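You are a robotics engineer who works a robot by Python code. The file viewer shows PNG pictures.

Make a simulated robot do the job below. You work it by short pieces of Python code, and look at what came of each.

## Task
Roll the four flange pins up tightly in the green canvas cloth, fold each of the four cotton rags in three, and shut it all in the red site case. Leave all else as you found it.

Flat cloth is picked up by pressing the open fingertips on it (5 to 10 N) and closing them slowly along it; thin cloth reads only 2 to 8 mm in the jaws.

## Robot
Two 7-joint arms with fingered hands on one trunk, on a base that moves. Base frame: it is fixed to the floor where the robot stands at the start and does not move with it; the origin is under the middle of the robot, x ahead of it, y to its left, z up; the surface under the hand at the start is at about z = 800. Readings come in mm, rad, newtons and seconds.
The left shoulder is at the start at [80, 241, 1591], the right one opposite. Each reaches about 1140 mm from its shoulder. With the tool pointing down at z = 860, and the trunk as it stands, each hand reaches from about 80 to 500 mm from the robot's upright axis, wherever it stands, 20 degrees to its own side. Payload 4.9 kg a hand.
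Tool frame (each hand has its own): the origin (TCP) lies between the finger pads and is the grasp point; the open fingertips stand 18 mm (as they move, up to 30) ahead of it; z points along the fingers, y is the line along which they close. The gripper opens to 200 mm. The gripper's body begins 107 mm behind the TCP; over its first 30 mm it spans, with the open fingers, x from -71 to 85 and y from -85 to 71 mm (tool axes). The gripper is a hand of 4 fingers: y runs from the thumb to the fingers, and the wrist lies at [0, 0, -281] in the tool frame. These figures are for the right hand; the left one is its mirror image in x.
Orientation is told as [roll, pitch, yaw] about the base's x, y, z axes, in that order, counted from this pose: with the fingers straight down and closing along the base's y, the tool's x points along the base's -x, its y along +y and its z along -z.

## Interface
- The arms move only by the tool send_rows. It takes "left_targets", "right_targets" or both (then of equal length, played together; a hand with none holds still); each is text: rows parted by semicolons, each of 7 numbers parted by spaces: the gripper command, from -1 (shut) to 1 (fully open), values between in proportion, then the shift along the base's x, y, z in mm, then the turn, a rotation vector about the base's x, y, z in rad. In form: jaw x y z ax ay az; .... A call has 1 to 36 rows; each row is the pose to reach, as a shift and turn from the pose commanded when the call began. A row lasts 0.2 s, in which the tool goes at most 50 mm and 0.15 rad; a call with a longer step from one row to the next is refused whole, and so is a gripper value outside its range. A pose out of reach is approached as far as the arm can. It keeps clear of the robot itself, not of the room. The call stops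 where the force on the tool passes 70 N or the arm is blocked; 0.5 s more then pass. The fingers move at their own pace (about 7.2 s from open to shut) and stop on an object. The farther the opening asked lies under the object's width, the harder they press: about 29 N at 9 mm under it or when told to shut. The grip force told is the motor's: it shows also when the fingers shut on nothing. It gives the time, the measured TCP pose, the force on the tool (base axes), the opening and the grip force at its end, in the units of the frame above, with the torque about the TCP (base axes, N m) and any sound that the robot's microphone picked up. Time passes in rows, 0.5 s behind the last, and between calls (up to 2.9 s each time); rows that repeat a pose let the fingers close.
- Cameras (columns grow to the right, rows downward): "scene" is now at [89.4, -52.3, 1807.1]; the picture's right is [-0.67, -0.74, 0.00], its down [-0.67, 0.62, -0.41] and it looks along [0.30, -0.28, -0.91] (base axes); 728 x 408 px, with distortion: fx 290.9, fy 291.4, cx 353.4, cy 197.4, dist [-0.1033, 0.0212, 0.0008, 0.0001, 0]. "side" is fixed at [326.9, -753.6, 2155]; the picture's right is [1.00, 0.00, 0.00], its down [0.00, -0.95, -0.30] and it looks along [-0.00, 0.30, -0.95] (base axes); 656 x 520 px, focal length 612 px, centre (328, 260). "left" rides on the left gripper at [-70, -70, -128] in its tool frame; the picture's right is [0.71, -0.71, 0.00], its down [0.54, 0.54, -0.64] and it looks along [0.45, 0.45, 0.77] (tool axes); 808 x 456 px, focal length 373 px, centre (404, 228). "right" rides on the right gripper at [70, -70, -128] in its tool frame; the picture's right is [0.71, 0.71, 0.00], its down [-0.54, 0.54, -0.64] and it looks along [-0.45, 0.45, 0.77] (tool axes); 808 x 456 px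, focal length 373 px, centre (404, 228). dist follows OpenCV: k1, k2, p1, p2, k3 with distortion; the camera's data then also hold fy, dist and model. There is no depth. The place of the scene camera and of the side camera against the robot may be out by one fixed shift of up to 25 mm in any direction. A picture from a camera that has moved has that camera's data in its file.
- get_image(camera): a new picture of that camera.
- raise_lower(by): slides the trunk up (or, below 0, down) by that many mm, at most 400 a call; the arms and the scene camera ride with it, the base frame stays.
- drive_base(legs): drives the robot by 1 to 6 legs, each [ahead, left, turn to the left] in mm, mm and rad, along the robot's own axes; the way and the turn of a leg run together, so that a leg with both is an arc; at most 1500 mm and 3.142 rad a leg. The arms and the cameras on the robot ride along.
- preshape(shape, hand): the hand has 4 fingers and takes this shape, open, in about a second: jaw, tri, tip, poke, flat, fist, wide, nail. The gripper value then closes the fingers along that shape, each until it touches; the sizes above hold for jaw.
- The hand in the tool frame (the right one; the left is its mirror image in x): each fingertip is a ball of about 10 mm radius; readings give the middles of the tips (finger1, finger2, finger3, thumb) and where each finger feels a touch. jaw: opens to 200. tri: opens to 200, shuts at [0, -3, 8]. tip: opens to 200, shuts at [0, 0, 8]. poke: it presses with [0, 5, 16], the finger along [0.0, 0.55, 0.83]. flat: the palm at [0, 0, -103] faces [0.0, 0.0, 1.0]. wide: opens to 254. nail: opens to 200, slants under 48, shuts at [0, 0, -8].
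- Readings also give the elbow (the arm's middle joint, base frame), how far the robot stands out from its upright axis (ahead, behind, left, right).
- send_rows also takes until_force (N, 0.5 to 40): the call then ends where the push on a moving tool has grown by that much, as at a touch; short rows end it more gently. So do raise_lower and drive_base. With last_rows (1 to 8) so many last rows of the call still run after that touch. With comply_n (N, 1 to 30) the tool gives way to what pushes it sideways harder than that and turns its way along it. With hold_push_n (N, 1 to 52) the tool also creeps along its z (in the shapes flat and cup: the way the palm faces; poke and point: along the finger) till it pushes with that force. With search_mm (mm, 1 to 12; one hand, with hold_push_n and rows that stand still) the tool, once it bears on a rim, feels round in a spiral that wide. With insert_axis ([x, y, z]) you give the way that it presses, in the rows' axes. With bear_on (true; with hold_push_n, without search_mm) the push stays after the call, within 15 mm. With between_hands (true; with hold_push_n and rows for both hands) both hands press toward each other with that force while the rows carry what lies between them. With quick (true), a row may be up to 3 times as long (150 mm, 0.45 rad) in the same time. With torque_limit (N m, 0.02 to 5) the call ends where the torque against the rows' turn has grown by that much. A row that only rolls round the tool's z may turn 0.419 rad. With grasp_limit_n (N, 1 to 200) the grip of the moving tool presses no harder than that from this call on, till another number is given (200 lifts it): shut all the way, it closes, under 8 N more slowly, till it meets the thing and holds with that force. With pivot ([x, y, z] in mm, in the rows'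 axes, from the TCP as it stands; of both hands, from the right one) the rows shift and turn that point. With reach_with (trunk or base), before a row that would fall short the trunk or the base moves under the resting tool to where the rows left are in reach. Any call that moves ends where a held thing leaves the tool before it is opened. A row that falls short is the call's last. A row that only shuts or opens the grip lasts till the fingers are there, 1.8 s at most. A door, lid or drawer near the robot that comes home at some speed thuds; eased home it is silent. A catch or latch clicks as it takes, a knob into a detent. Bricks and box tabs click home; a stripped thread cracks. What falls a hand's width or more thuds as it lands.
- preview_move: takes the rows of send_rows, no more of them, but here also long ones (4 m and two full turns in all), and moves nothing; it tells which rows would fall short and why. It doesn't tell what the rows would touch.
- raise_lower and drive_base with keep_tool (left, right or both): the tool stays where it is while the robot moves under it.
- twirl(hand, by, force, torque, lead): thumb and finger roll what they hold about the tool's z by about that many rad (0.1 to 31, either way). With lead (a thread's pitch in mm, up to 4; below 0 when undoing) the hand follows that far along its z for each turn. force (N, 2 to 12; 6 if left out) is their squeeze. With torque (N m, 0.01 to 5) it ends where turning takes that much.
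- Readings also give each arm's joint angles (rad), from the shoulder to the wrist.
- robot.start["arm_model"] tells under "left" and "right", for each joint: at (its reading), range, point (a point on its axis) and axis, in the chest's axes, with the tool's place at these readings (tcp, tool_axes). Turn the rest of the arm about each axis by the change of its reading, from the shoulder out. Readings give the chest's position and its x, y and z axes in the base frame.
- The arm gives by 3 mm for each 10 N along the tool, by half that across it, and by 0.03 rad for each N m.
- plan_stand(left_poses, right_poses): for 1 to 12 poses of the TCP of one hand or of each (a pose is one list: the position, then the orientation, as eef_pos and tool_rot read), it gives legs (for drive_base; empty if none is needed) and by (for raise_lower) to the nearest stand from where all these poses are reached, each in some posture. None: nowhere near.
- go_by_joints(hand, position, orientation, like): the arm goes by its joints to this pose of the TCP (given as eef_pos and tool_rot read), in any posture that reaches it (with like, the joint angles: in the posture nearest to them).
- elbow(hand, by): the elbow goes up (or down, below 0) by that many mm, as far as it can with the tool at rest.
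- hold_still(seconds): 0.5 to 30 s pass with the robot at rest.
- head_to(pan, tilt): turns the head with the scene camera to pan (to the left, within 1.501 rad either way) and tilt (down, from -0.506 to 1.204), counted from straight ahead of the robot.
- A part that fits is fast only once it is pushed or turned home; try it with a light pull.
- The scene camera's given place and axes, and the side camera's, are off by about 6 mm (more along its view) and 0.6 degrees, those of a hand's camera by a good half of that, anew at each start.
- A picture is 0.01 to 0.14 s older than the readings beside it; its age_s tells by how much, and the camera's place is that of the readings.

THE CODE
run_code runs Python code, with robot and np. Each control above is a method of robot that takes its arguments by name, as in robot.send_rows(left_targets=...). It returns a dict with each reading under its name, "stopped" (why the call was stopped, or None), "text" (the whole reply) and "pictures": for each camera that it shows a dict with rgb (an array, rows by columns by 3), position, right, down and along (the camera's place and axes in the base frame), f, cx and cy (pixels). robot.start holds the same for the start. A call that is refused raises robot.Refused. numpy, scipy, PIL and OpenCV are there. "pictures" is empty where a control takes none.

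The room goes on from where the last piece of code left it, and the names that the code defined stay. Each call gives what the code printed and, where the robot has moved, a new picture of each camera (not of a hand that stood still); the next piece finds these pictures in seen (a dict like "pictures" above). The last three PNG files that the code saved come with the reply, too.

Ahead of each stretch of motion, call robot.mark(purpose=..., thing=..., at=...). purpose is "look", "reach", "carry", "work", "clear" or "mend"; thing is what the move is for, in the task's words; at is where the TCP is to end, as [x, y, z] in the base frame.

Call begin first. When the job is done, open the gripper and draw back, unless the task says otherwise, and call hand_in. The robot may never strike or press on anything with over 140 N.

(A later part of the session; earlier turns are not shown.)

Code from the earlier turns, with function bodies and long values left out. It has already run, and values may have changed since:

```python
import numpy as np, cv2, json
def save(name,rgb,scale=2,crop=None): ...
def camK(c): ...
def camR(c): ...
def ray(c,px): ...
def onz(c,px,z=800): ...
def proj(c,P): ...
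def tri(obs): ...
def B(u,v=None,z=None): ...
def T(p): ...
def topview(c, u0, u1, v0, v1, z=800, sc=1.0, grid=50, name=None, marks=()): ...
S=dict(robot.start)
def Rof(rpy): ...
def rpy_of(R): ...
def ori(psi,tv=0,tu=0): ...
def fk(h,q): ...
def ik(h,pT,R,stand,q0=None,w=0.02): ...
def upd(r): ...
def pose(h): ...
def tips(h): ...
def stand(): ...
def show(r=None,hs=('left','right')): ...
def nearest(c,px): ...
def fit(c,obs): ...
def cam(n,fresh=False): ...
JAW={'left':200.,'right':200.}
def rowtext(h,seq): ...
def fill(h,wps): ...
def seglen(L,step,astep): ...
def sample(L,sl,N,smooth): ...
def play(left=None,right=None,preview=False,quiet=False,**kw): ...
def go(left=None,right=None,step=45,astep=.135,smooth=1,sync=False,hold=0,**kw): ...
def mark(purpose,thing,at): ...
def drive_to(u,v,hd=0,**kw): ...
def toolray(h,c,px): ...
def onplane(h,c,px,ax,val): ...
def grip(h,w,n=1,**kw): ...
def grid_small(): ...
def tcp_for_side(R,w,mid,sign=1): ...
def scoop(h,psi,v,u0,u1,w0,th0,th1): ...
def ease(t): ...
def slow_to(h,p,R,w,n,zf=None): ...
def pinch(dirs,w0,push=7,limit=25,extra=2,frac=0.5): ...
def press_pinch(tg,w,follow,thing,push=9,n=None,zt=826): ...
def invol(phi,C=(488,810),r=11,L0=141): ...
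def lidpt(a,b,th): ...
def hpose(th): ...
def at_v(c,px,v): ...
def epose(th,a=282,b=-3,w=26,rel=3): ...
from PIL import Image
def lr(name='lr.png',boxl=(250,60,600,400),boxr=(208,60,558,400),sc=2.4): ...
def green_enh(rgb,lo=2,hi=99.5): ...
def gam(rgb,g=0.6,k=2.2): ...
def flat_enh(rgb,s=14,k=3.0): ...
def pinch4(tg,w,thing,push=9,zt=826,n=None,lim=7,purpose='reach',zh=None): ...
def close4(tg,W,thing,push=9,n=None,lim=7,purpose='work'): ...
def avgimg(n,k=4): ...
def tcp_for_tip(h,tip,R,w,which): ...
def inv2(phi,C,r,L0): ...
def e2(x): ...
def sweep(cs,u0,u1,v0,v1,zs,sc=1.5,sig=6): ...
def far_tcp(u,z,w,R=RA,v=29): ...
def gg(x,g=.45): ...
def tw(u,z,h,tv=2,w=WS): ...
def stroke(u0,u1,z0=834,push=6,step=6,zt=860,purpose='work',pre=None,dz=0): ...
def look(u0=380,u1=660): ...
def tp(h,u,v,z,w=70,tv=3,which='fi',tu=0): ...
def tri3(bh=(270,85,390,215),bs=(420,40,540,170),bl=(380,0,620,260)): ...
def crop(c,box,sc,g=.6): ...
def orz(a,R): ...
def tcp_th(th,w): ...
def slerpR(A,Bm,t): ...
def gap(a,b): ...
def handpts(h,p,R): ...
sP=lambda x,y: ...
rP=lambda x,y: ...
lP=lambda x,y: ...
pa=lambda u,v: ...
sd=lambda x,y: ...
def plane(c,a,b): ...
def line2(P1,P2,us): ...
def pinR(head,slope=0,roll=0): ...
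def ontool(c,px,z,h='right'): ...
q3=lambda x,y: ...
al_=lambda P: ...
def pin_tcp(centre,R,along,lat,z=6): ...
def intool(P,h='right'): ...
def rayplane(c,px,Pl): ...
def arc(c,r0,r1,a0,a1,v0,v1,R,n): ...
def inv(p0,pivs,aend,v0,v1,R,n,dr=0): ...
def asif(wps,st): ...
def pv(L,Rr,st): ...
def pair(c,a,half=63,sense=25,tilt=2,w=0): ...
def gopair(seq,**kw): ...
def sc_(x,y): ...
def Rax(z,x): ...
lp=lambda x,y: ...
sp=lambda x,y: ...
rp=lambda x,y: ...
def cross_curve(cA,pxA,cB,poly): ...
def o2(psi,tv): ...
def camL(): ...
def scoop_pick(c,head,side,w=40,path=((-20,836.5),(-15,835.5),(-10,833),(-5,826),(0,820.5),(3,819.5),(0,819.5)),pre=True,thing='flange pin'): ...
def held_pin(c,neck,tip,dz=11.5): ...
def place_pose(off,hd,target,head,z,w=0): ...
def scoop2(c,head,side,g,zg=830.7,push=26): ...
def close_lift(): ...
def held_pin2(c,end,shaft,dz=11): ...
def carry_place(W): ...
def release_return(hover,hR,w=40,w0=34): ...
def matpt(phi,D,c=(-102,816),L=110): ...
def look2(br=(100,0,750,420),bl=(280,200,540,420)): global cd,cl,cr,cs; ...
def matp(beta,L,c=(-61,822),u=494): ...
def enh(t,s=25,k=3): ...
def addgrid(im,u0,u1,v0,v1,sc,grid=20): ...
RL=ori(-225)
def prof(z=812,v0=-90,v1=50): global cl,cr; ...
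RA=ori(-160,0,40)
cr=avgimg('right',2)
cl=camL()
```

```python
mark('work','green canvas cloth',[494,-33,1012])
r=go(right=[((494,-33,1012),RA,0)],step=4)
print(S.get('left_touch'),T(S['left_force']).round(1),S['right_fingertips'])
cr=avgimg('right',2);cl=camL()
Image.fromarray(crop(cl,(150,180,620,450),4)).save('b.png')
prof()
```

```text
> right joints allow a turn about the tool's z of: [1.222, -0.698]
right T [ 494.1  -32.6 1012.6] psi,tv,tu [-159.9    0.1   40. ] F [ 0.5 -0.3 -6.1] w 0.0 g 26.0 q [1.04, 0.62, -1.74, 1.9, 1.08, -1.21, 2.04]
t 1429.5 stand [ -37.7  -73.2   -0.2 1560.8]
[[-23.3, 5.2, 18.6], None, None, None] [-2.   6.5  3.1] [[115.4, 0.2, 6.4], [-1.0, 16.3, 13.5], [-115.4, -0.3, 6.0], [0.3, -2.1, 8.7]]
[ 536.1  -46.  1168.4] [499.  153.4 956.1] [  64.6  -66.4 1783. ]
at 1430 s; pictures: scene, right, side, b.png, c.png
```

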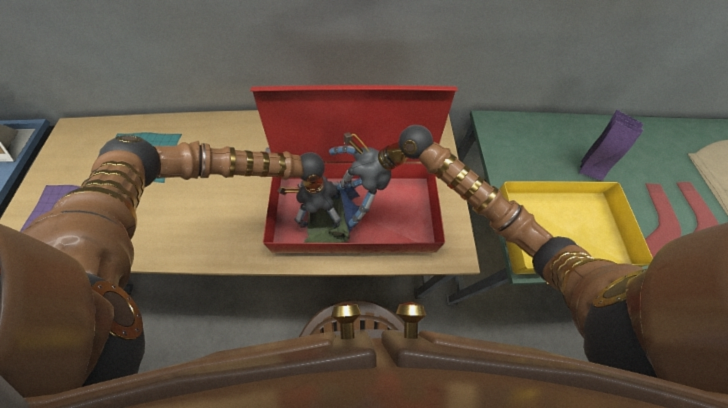

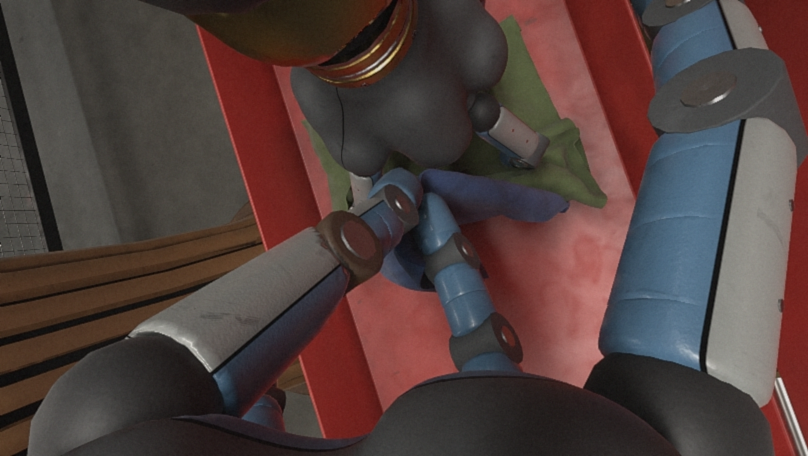

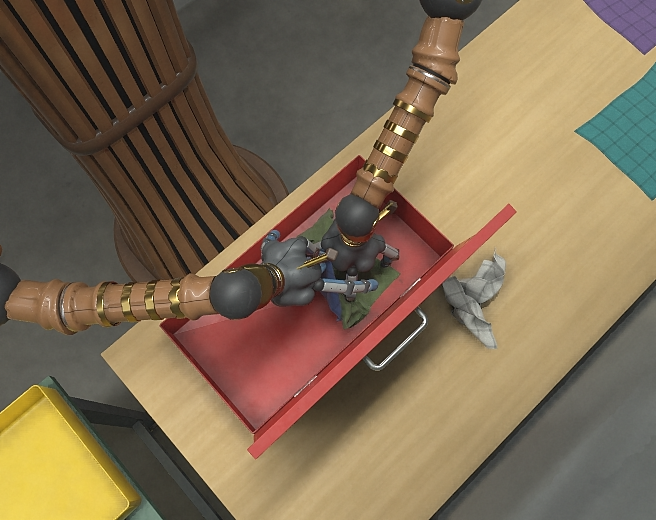

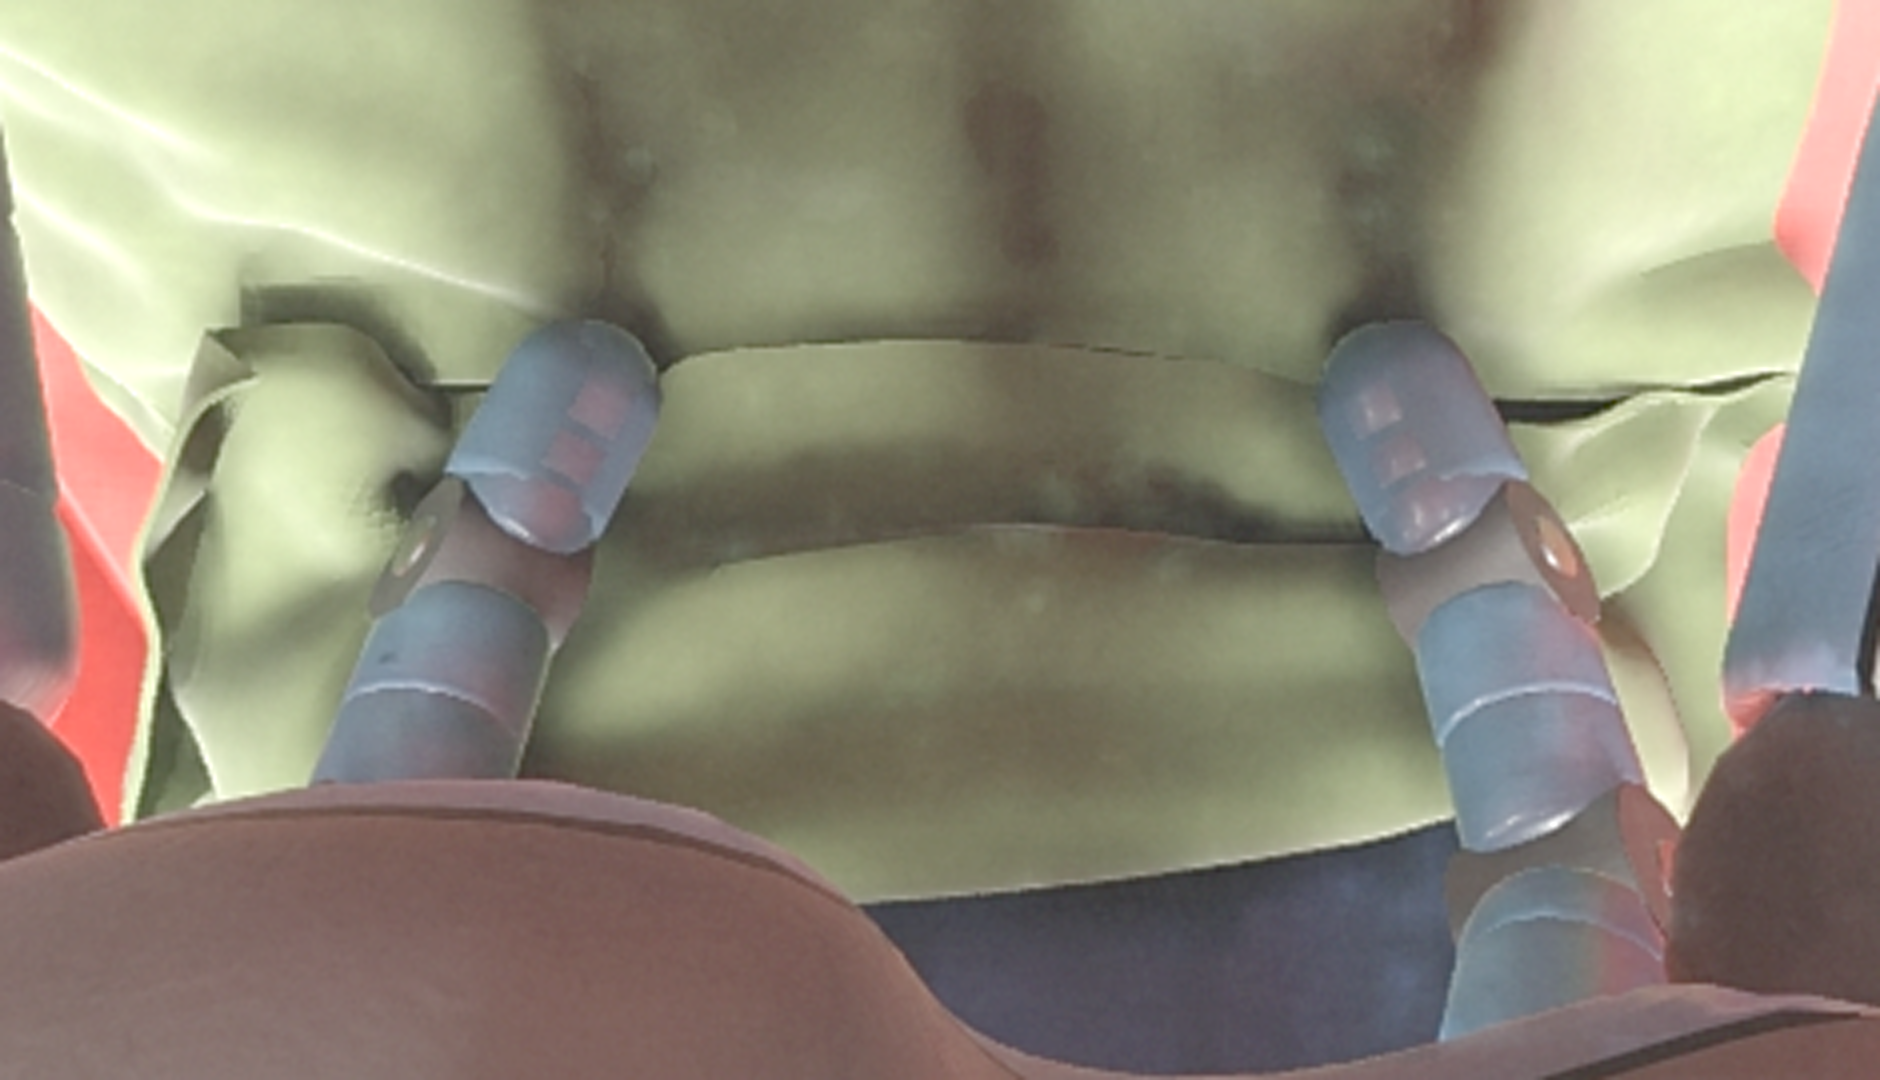

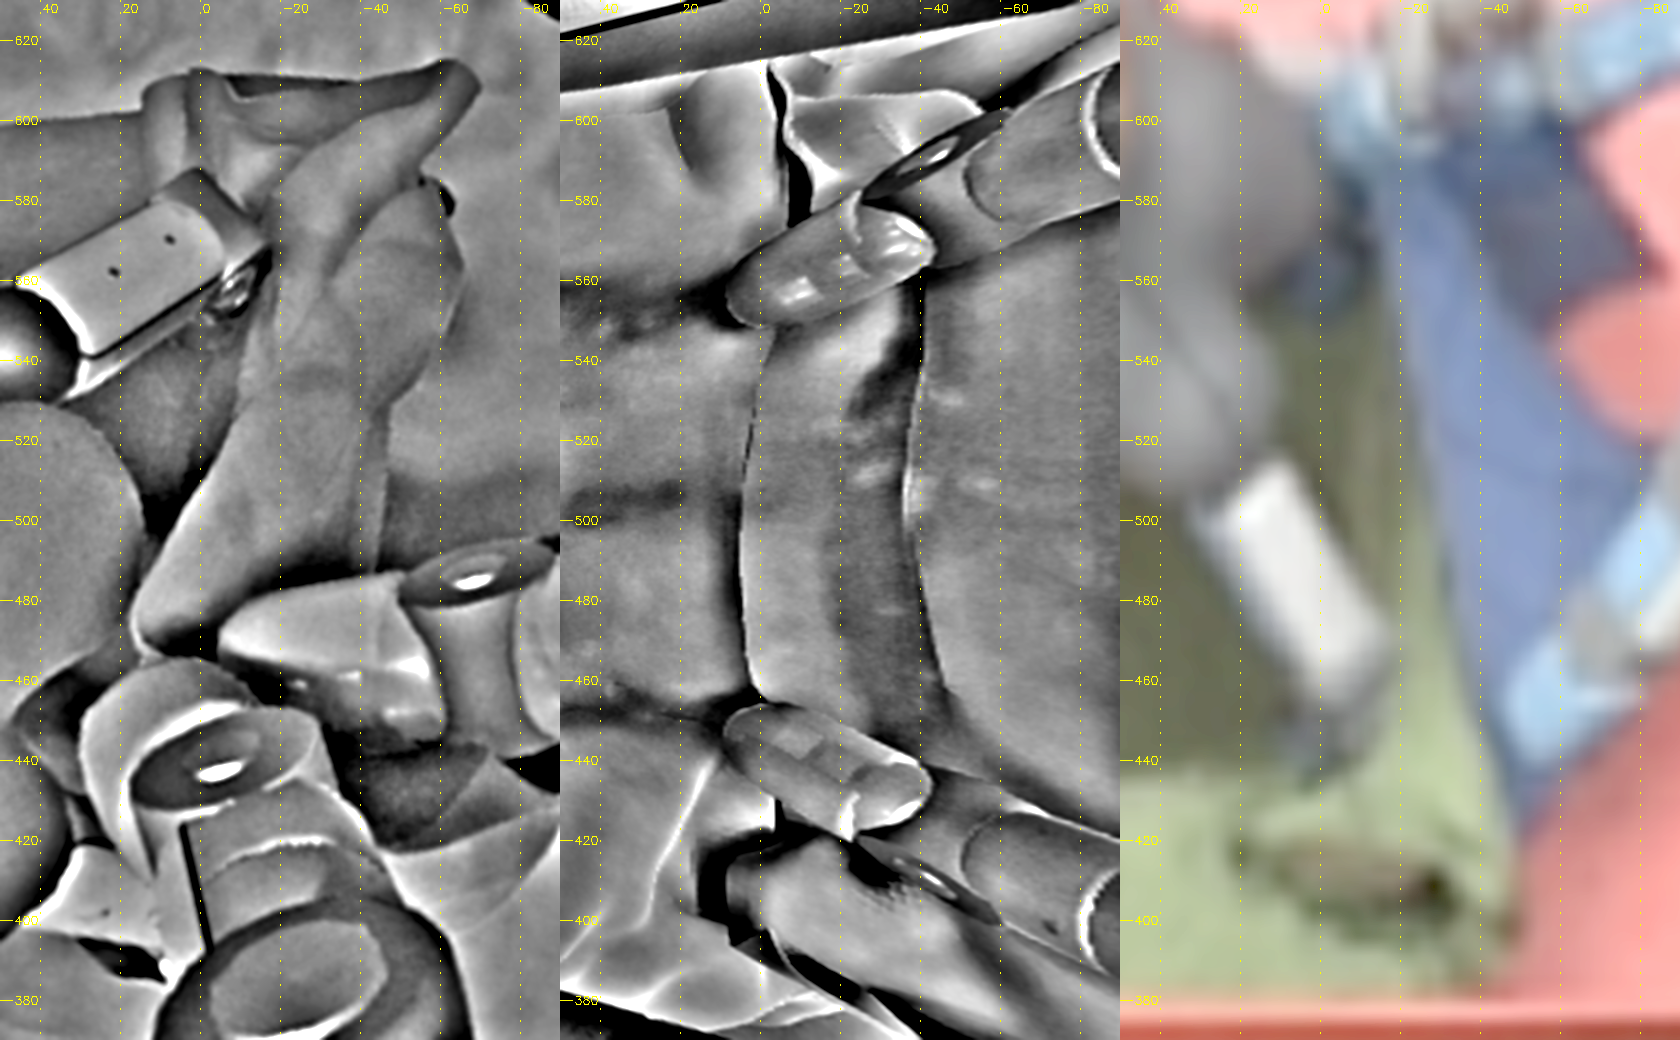

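```python
mark('mend','green canvas cloth',[494,-100,957])
RA=ori(-160,0,35)
r=go(right=[((494,-60,985),ori(-160,0,38),0),((494,-100,957),RA,0)],step=10,quiet=True)
print(T(S['right_force']).round(1),T(S['left_force']).round(1))
r=go(left=[((499,66,836),RL,135),((497,90,880),RL,135),((492,110,955),ori(-195),150)],step=30)
cr=avgimg('right',2);cl=camL()
Image.fromarray(crop(cr,(150,0,700,320),3)).save('a.png')
Image.fromarray(crop(cl,(150,100,650,420),3.5)).save('b.png')
```

```text
[ 0.2  0.9 -0.4] [-0.5  1.2 -0.4]
  > left joints allow a turn about the tool's z of: [2.793, -4.538]
left T [492.3 110.4 954.7] psi,tv,tu [165.1  -0.2   0.1] F [-2.2  0.4 -0.8] w 145.9 g 0.0 q [0.89, 1.2, -2.08, 1.94, 1.01, -1.27, -0.59]
t 1434.8 stand [ -37.7  -73.2   -0.2 1560.9]
at 1435 s; pictures: scene, right, left, side, a.png, b.png
```

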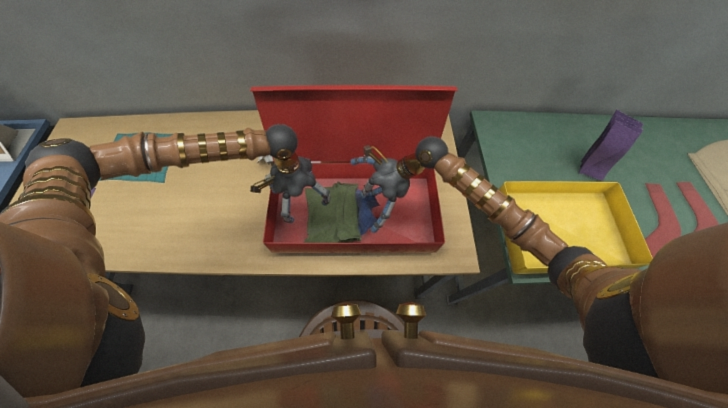

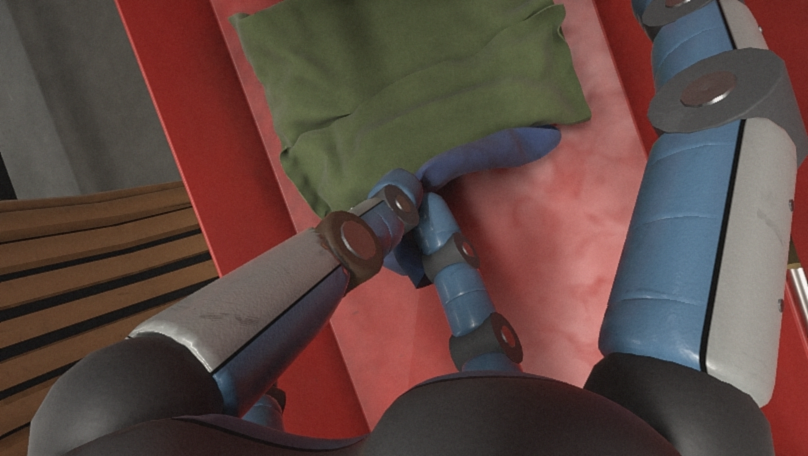

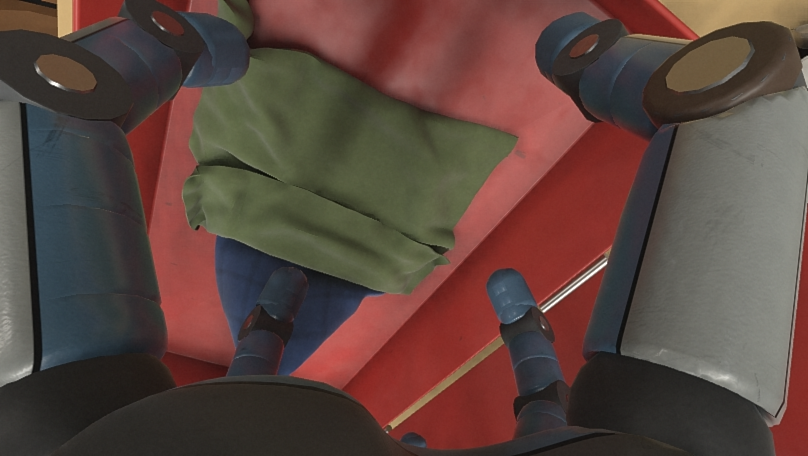

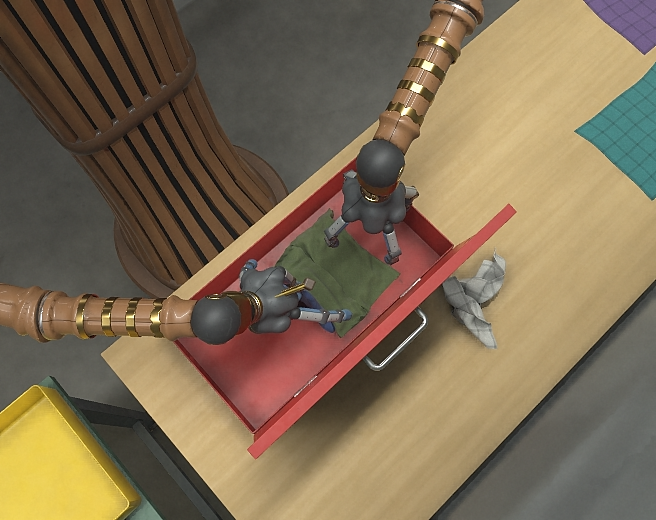

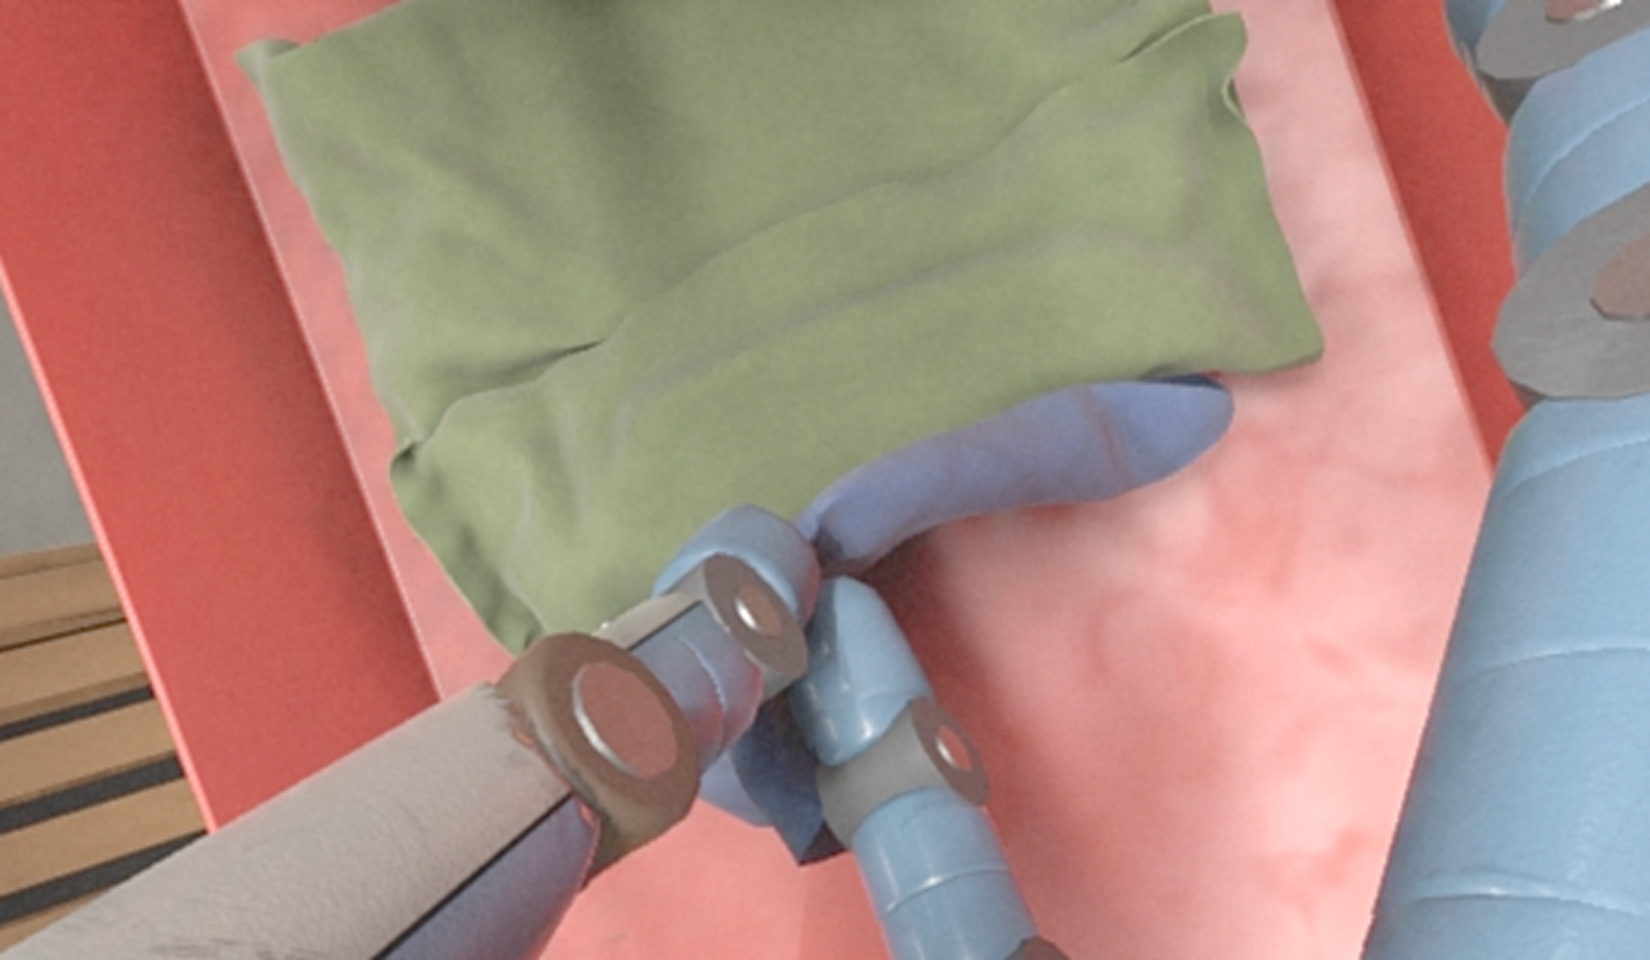

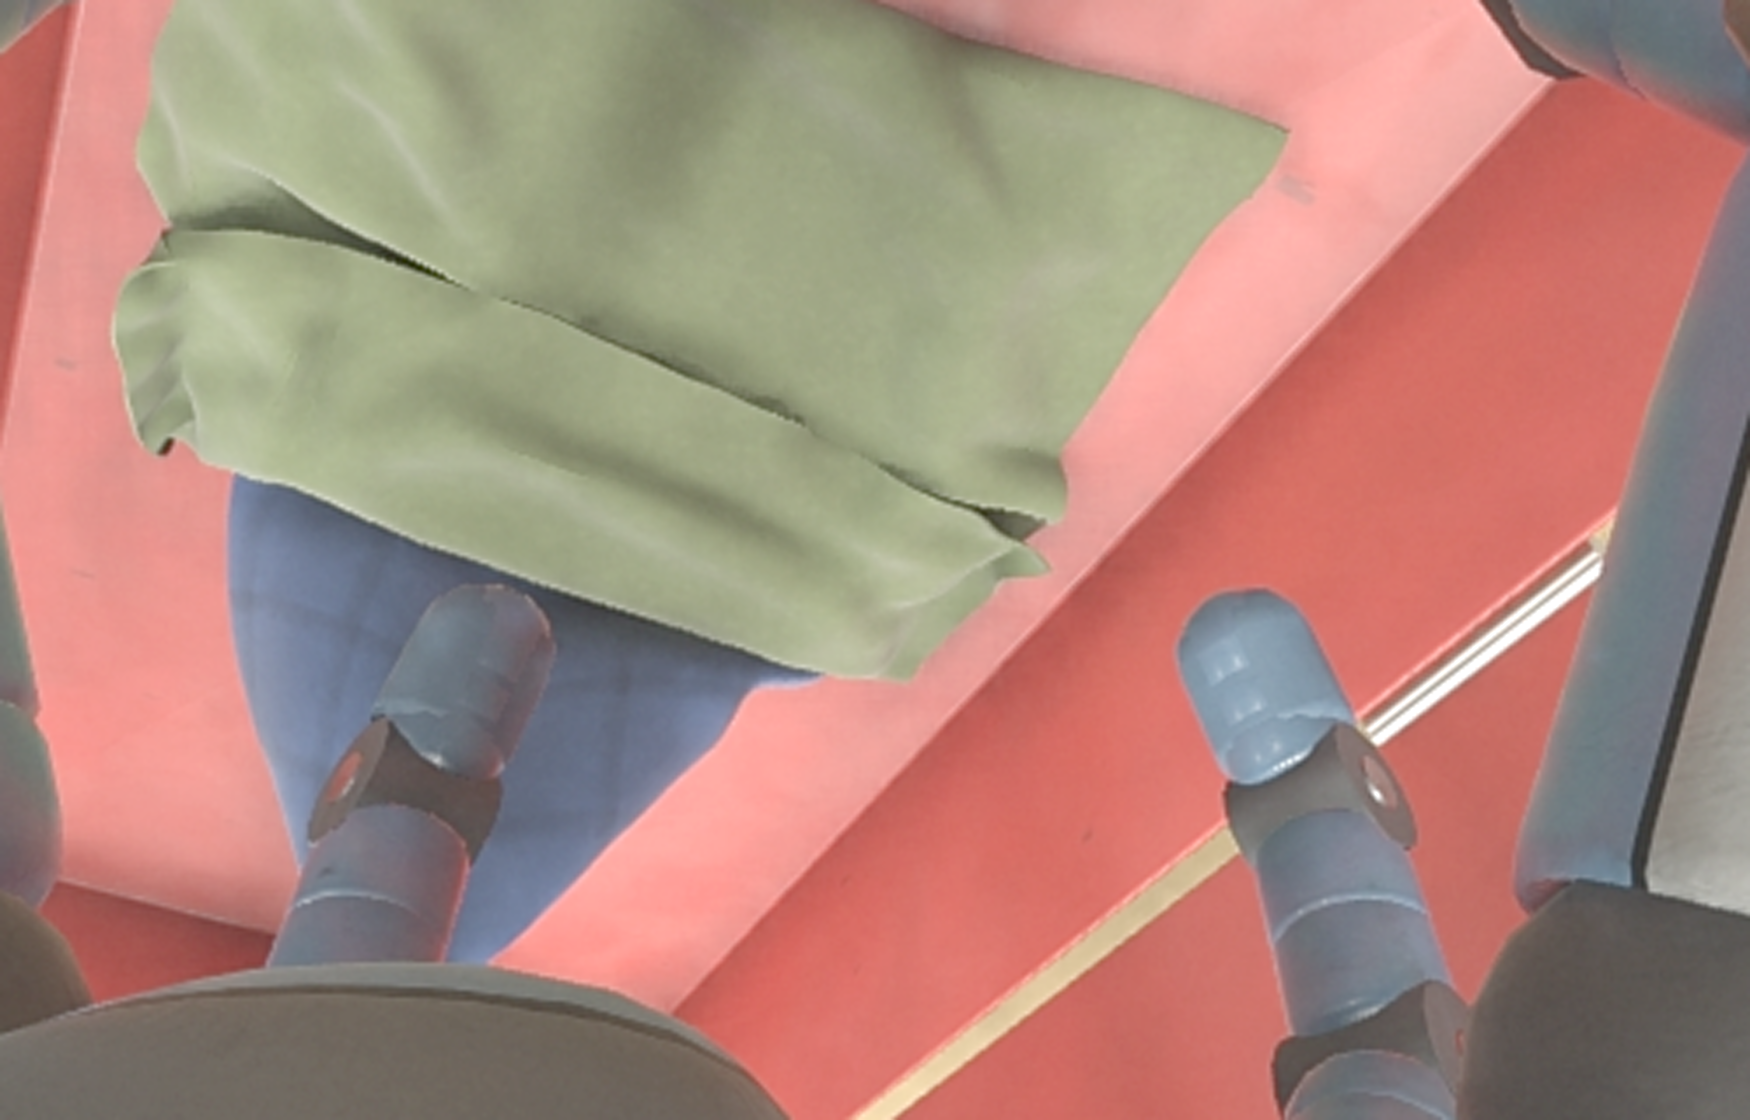

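```python
cr=avgimg('right',4);cl=camL();cs=avgimg('scene',6)
a=topview(cr,350,640,-110,160,z=808,sc=3.2,grid=20);b=topview(cl,350,640,-110,160,z=808,sc=3.2,grid=20)
Image.fromarray(gg(np.hstack([a,b]),.55)).save('a.png')
print(T(cr['position']),T(cl['position']))
```

```text
[ 536.5 -101.  1113.1] [ 441.4  194.3 1082.9]
at 1435 s; pictures: a.png
```

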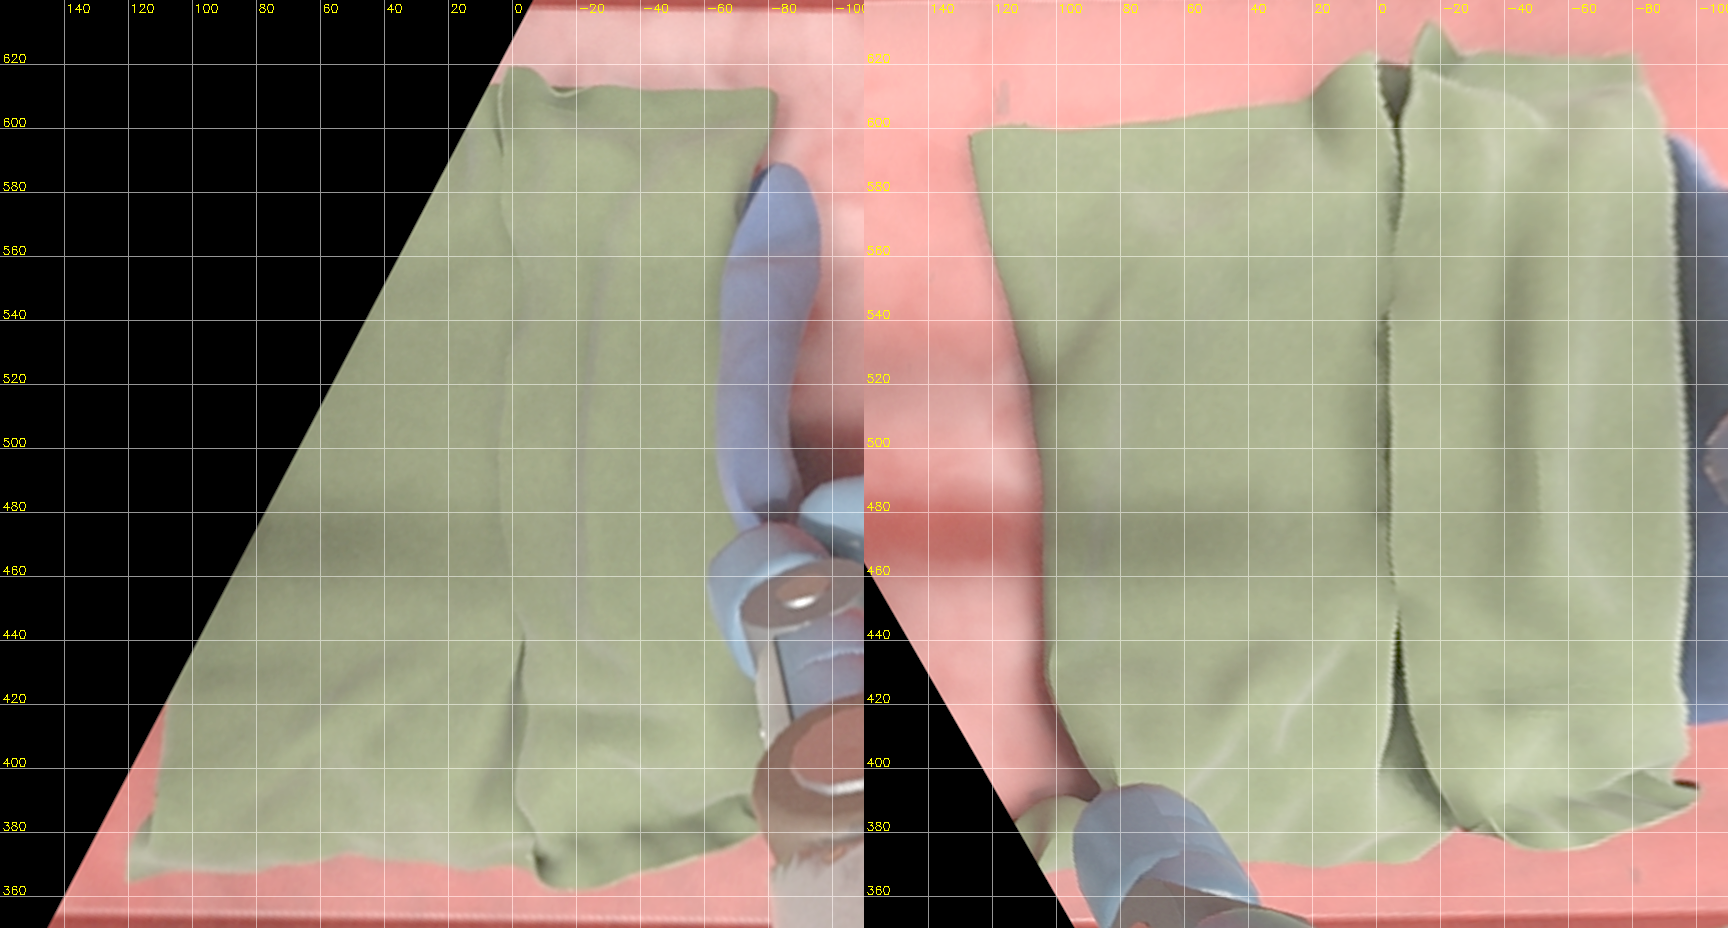

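```python
mark('reach','green canvas cloth',[494,67,850])
upd(robot.preshape(shape='tip',hand='left'));JAW['left']=200
RP=ori(-148)
p,R=pose('left');p=T(p)
wps=[(p,R),(np.array([480,100,955.]),ori(-178)),(np.array([488,80,945.]),RP),(np.array([493,67,905.]),RP),(np.array([493,67,850.]),RP)]
rows=[]
for (a,Ra),(b,Rb),n in zip(wps[:-1],wps[1:],[6,9,6,8]):
    for i in range(1,n+1): rows.append((a+(b-a)*i/n,slerpR(Ra,Rb,i/n),42))
r=play(left=rows)
print(tips('left'))
cl=camL();cr=avgimg('right',2)
b=topview(cl,350,640,-60,200,z=808,sc=3.2,grid=20,marks=tips('left')[:,:2]);Image.fromarray(gg(b,.55)).save('a.png')
```

```text
> left joints allow a turn about the tool's z of: [3.491, -3.665]
left T [492.6  66.6 849.9] psi,tv,tu [-147.6    0.2   -0.2] F [-1.   1.1  0.1] w 42.0 g 0.0 q [0.87, 0.9, -2.03, 1.7, 0.82, -1.3, 0.1]
t 1442.1 stand [ -37.7  -73.2   -0.2 1560.7]
[[369.9 -10.9 863.8]
 [508.5  40.  841.7]
 [616.6 145.4 861.8]
 [475.8  92.5 841.7]]
at 1442 s; pictures: scene, left, side, a.png
```

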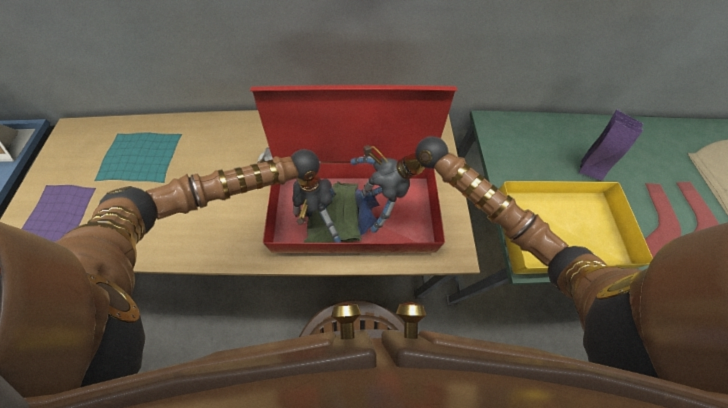

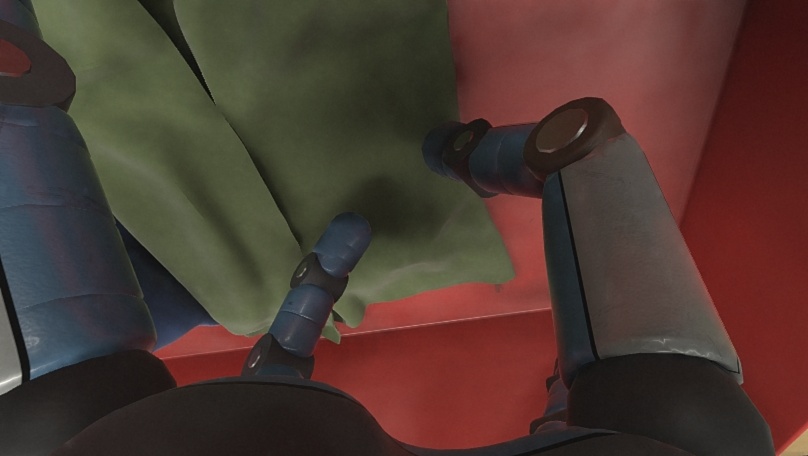

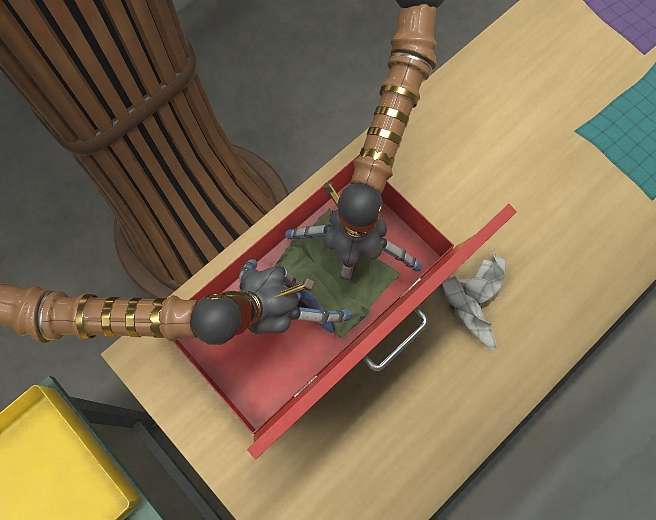

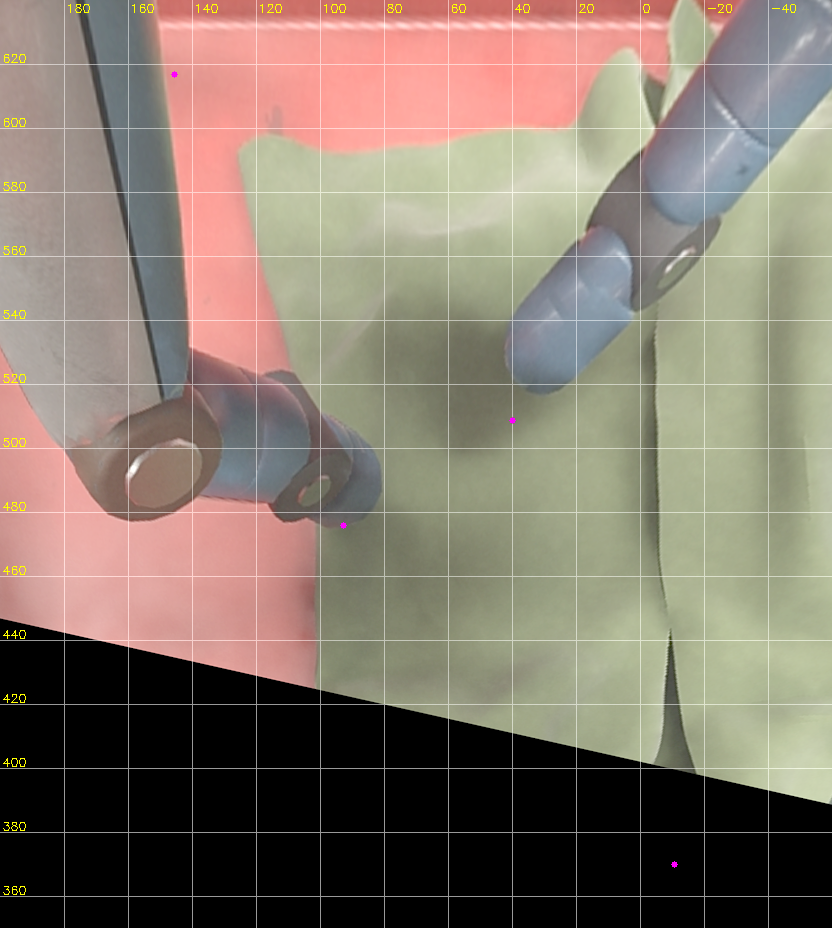

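```python
r=press_pinch({'left':((493,63),ori(-148),(0.53,-0.85))},42,7,'green canvas cloth',push=12,zt=829)
print(tips('left'))
cl=camL();cr=avgimg('right',2)
Image.fromarray(crop(cl,(200,50,620,350),4)).save('a.png')
```

```text
{'left': (np.float64(823.9), np.float64(11.5))}
  > left_mean force: [0.64, 7.28, 12.07]
  > right_mean force: [0.08, -0.21, -1.01]
  > left joints allow a turn about the tool's z of: [3.491, -3.665]
left T [495.9  58.9 820.2] psi,tv,tu [-148.     0.2    0.8] F [-5.   5.8 12.6] w 32.8 g 7.0 q [0.82, 0.86, -2.02, 1.61, 0.8, -1.27, 0.08]
t 1447.5 stand [ -37.7  -73.2   -0.2 1560.7]
left [[-118.5, -1.1, 4.4], [-0.2, 16.4, 3.1], [115.9, -0.8, 6.0], [-0.2, -20.8, 5.0]]
[[394.8  -2.9 815.3]
 [504.4  44.9 816.9]
 [593.8 121.  814.7]
 [484.7  76.5 815.5]]
at 1448 s; pictures: scene, left, side, a.png
```

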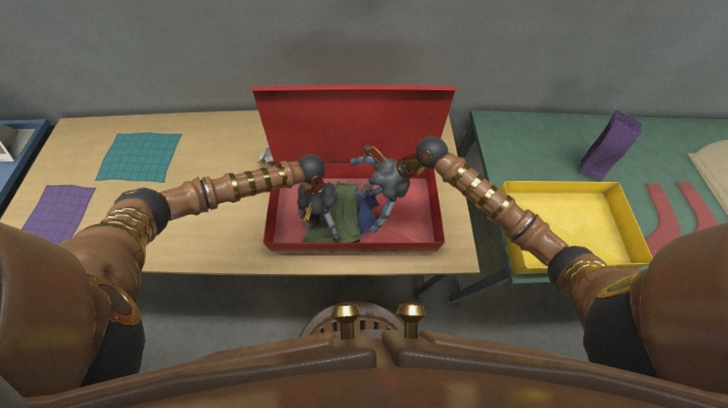

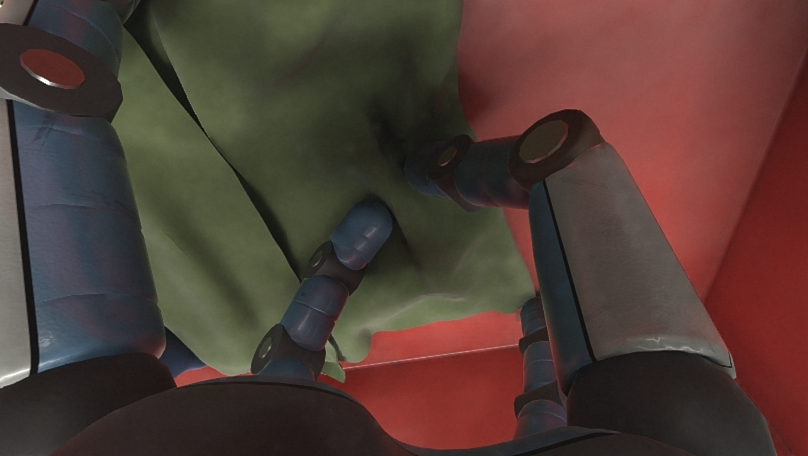

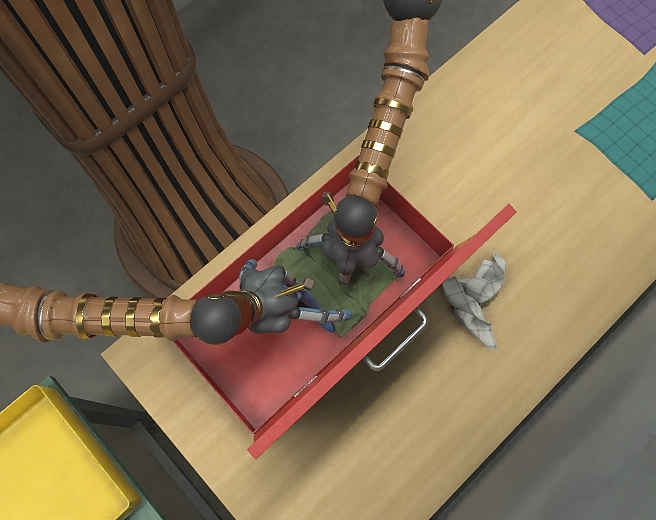

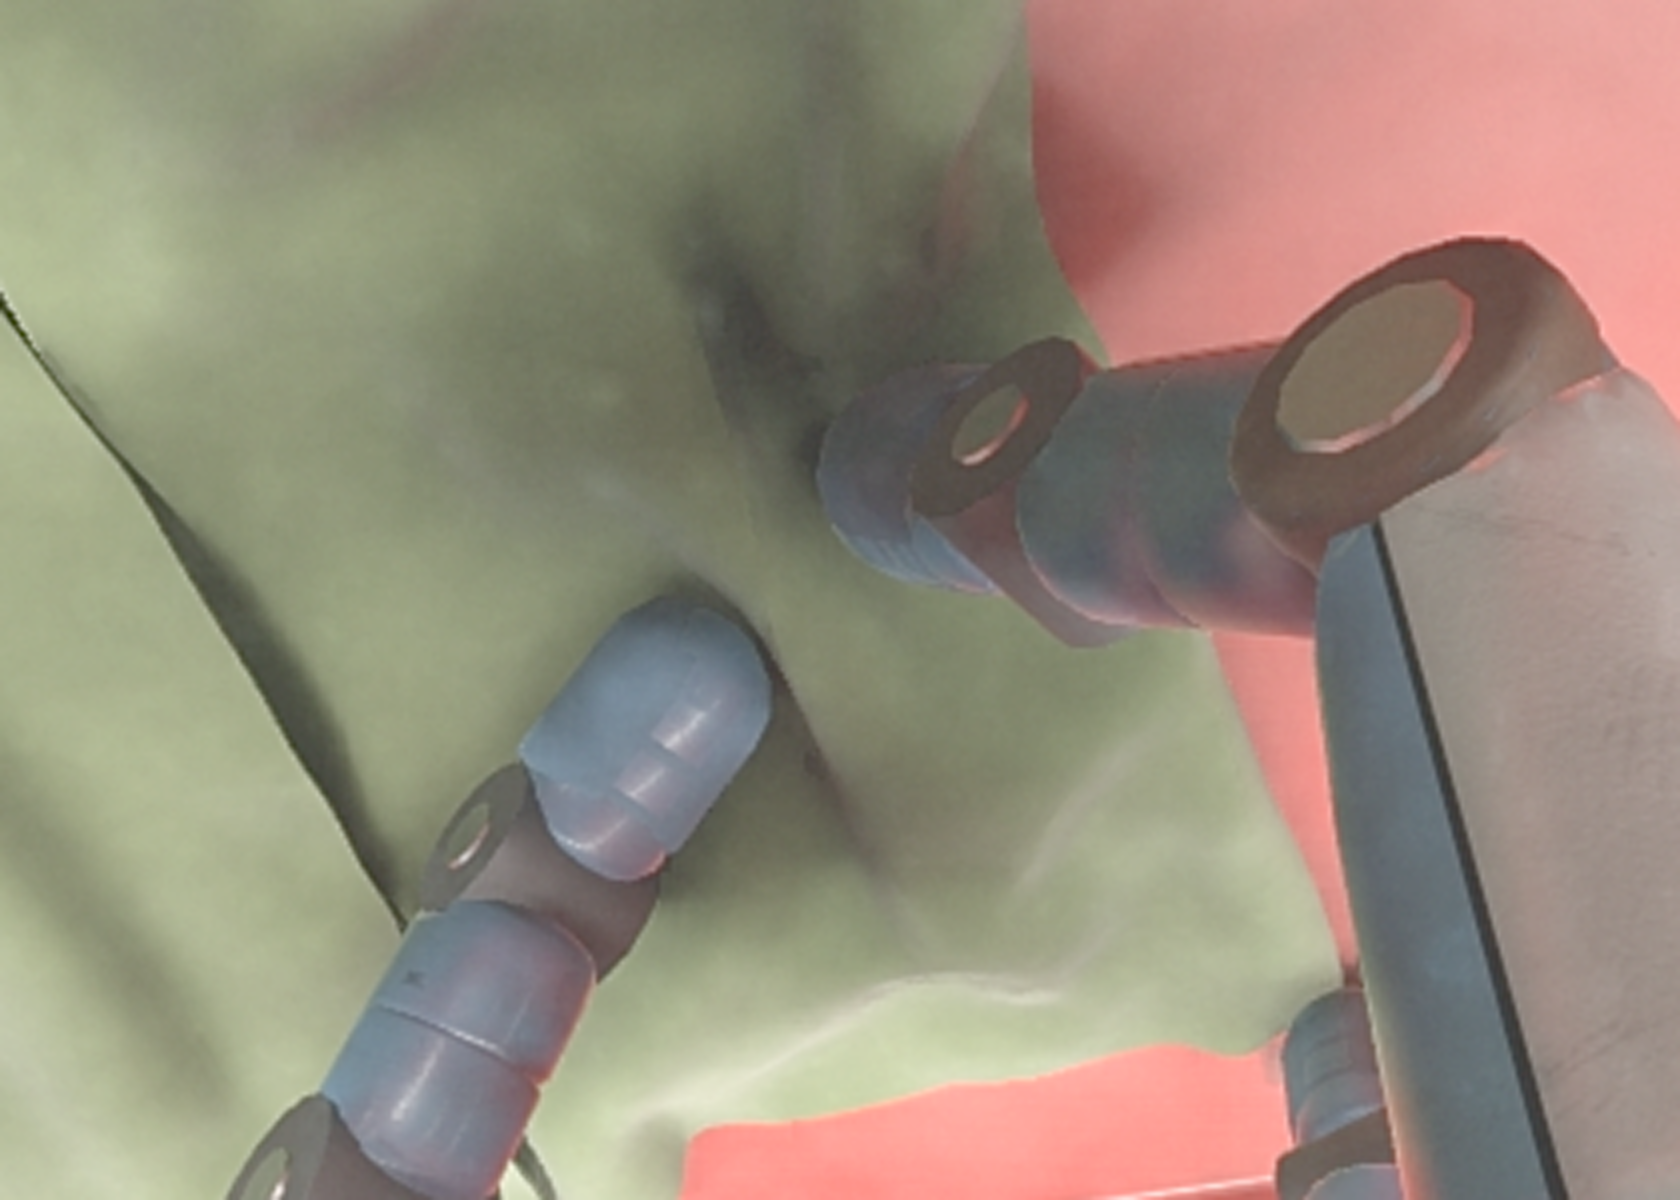

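```python
p,R=pose('left');p=T(p)
r=play(left=[(p,R,0)]*9,hold_push_n=8,grasp_limit_n=11)
print(S['left_fingertips']);print(tips('left'))
cl=camL();cr=avgimg('right',2)
Image.fromarray(crop(cl,(200,50,620,350),4)).save('a.png')
```

```text
> left_mean force: [-0.36, 3.58, 7.87]
  > right_mean force: [0.06, 0.19, -0.68]
  > left joints allow a turn about the tool's z of: [3.491, -3.665]
left T [496.   58.  819.5] psi,tv,tu [-148.     0.2    0.2] F [-2.4  1.6  8.8] w 19.5 g 11.1 q [0.82, 0.86, -2.03, 1.61, 0.8, -1.26, 0.08]
t 1449.8 stand [ -37.7  -73.2   -0.2 1560.7]
[[-117.9, -1.0, 5.2], [0.3, 7.8, 2.3], [117.2, -0.9, 4.3], [0.0, -10.6, 4.2]]
[[395.5  -3.6 814.5]
 [500.4  51.5 817.2]
 [594.9 120.8 815. ]
 [490.4  67.  815.4]]
at 1450 s; pictures: scene, left, side, a.png
```

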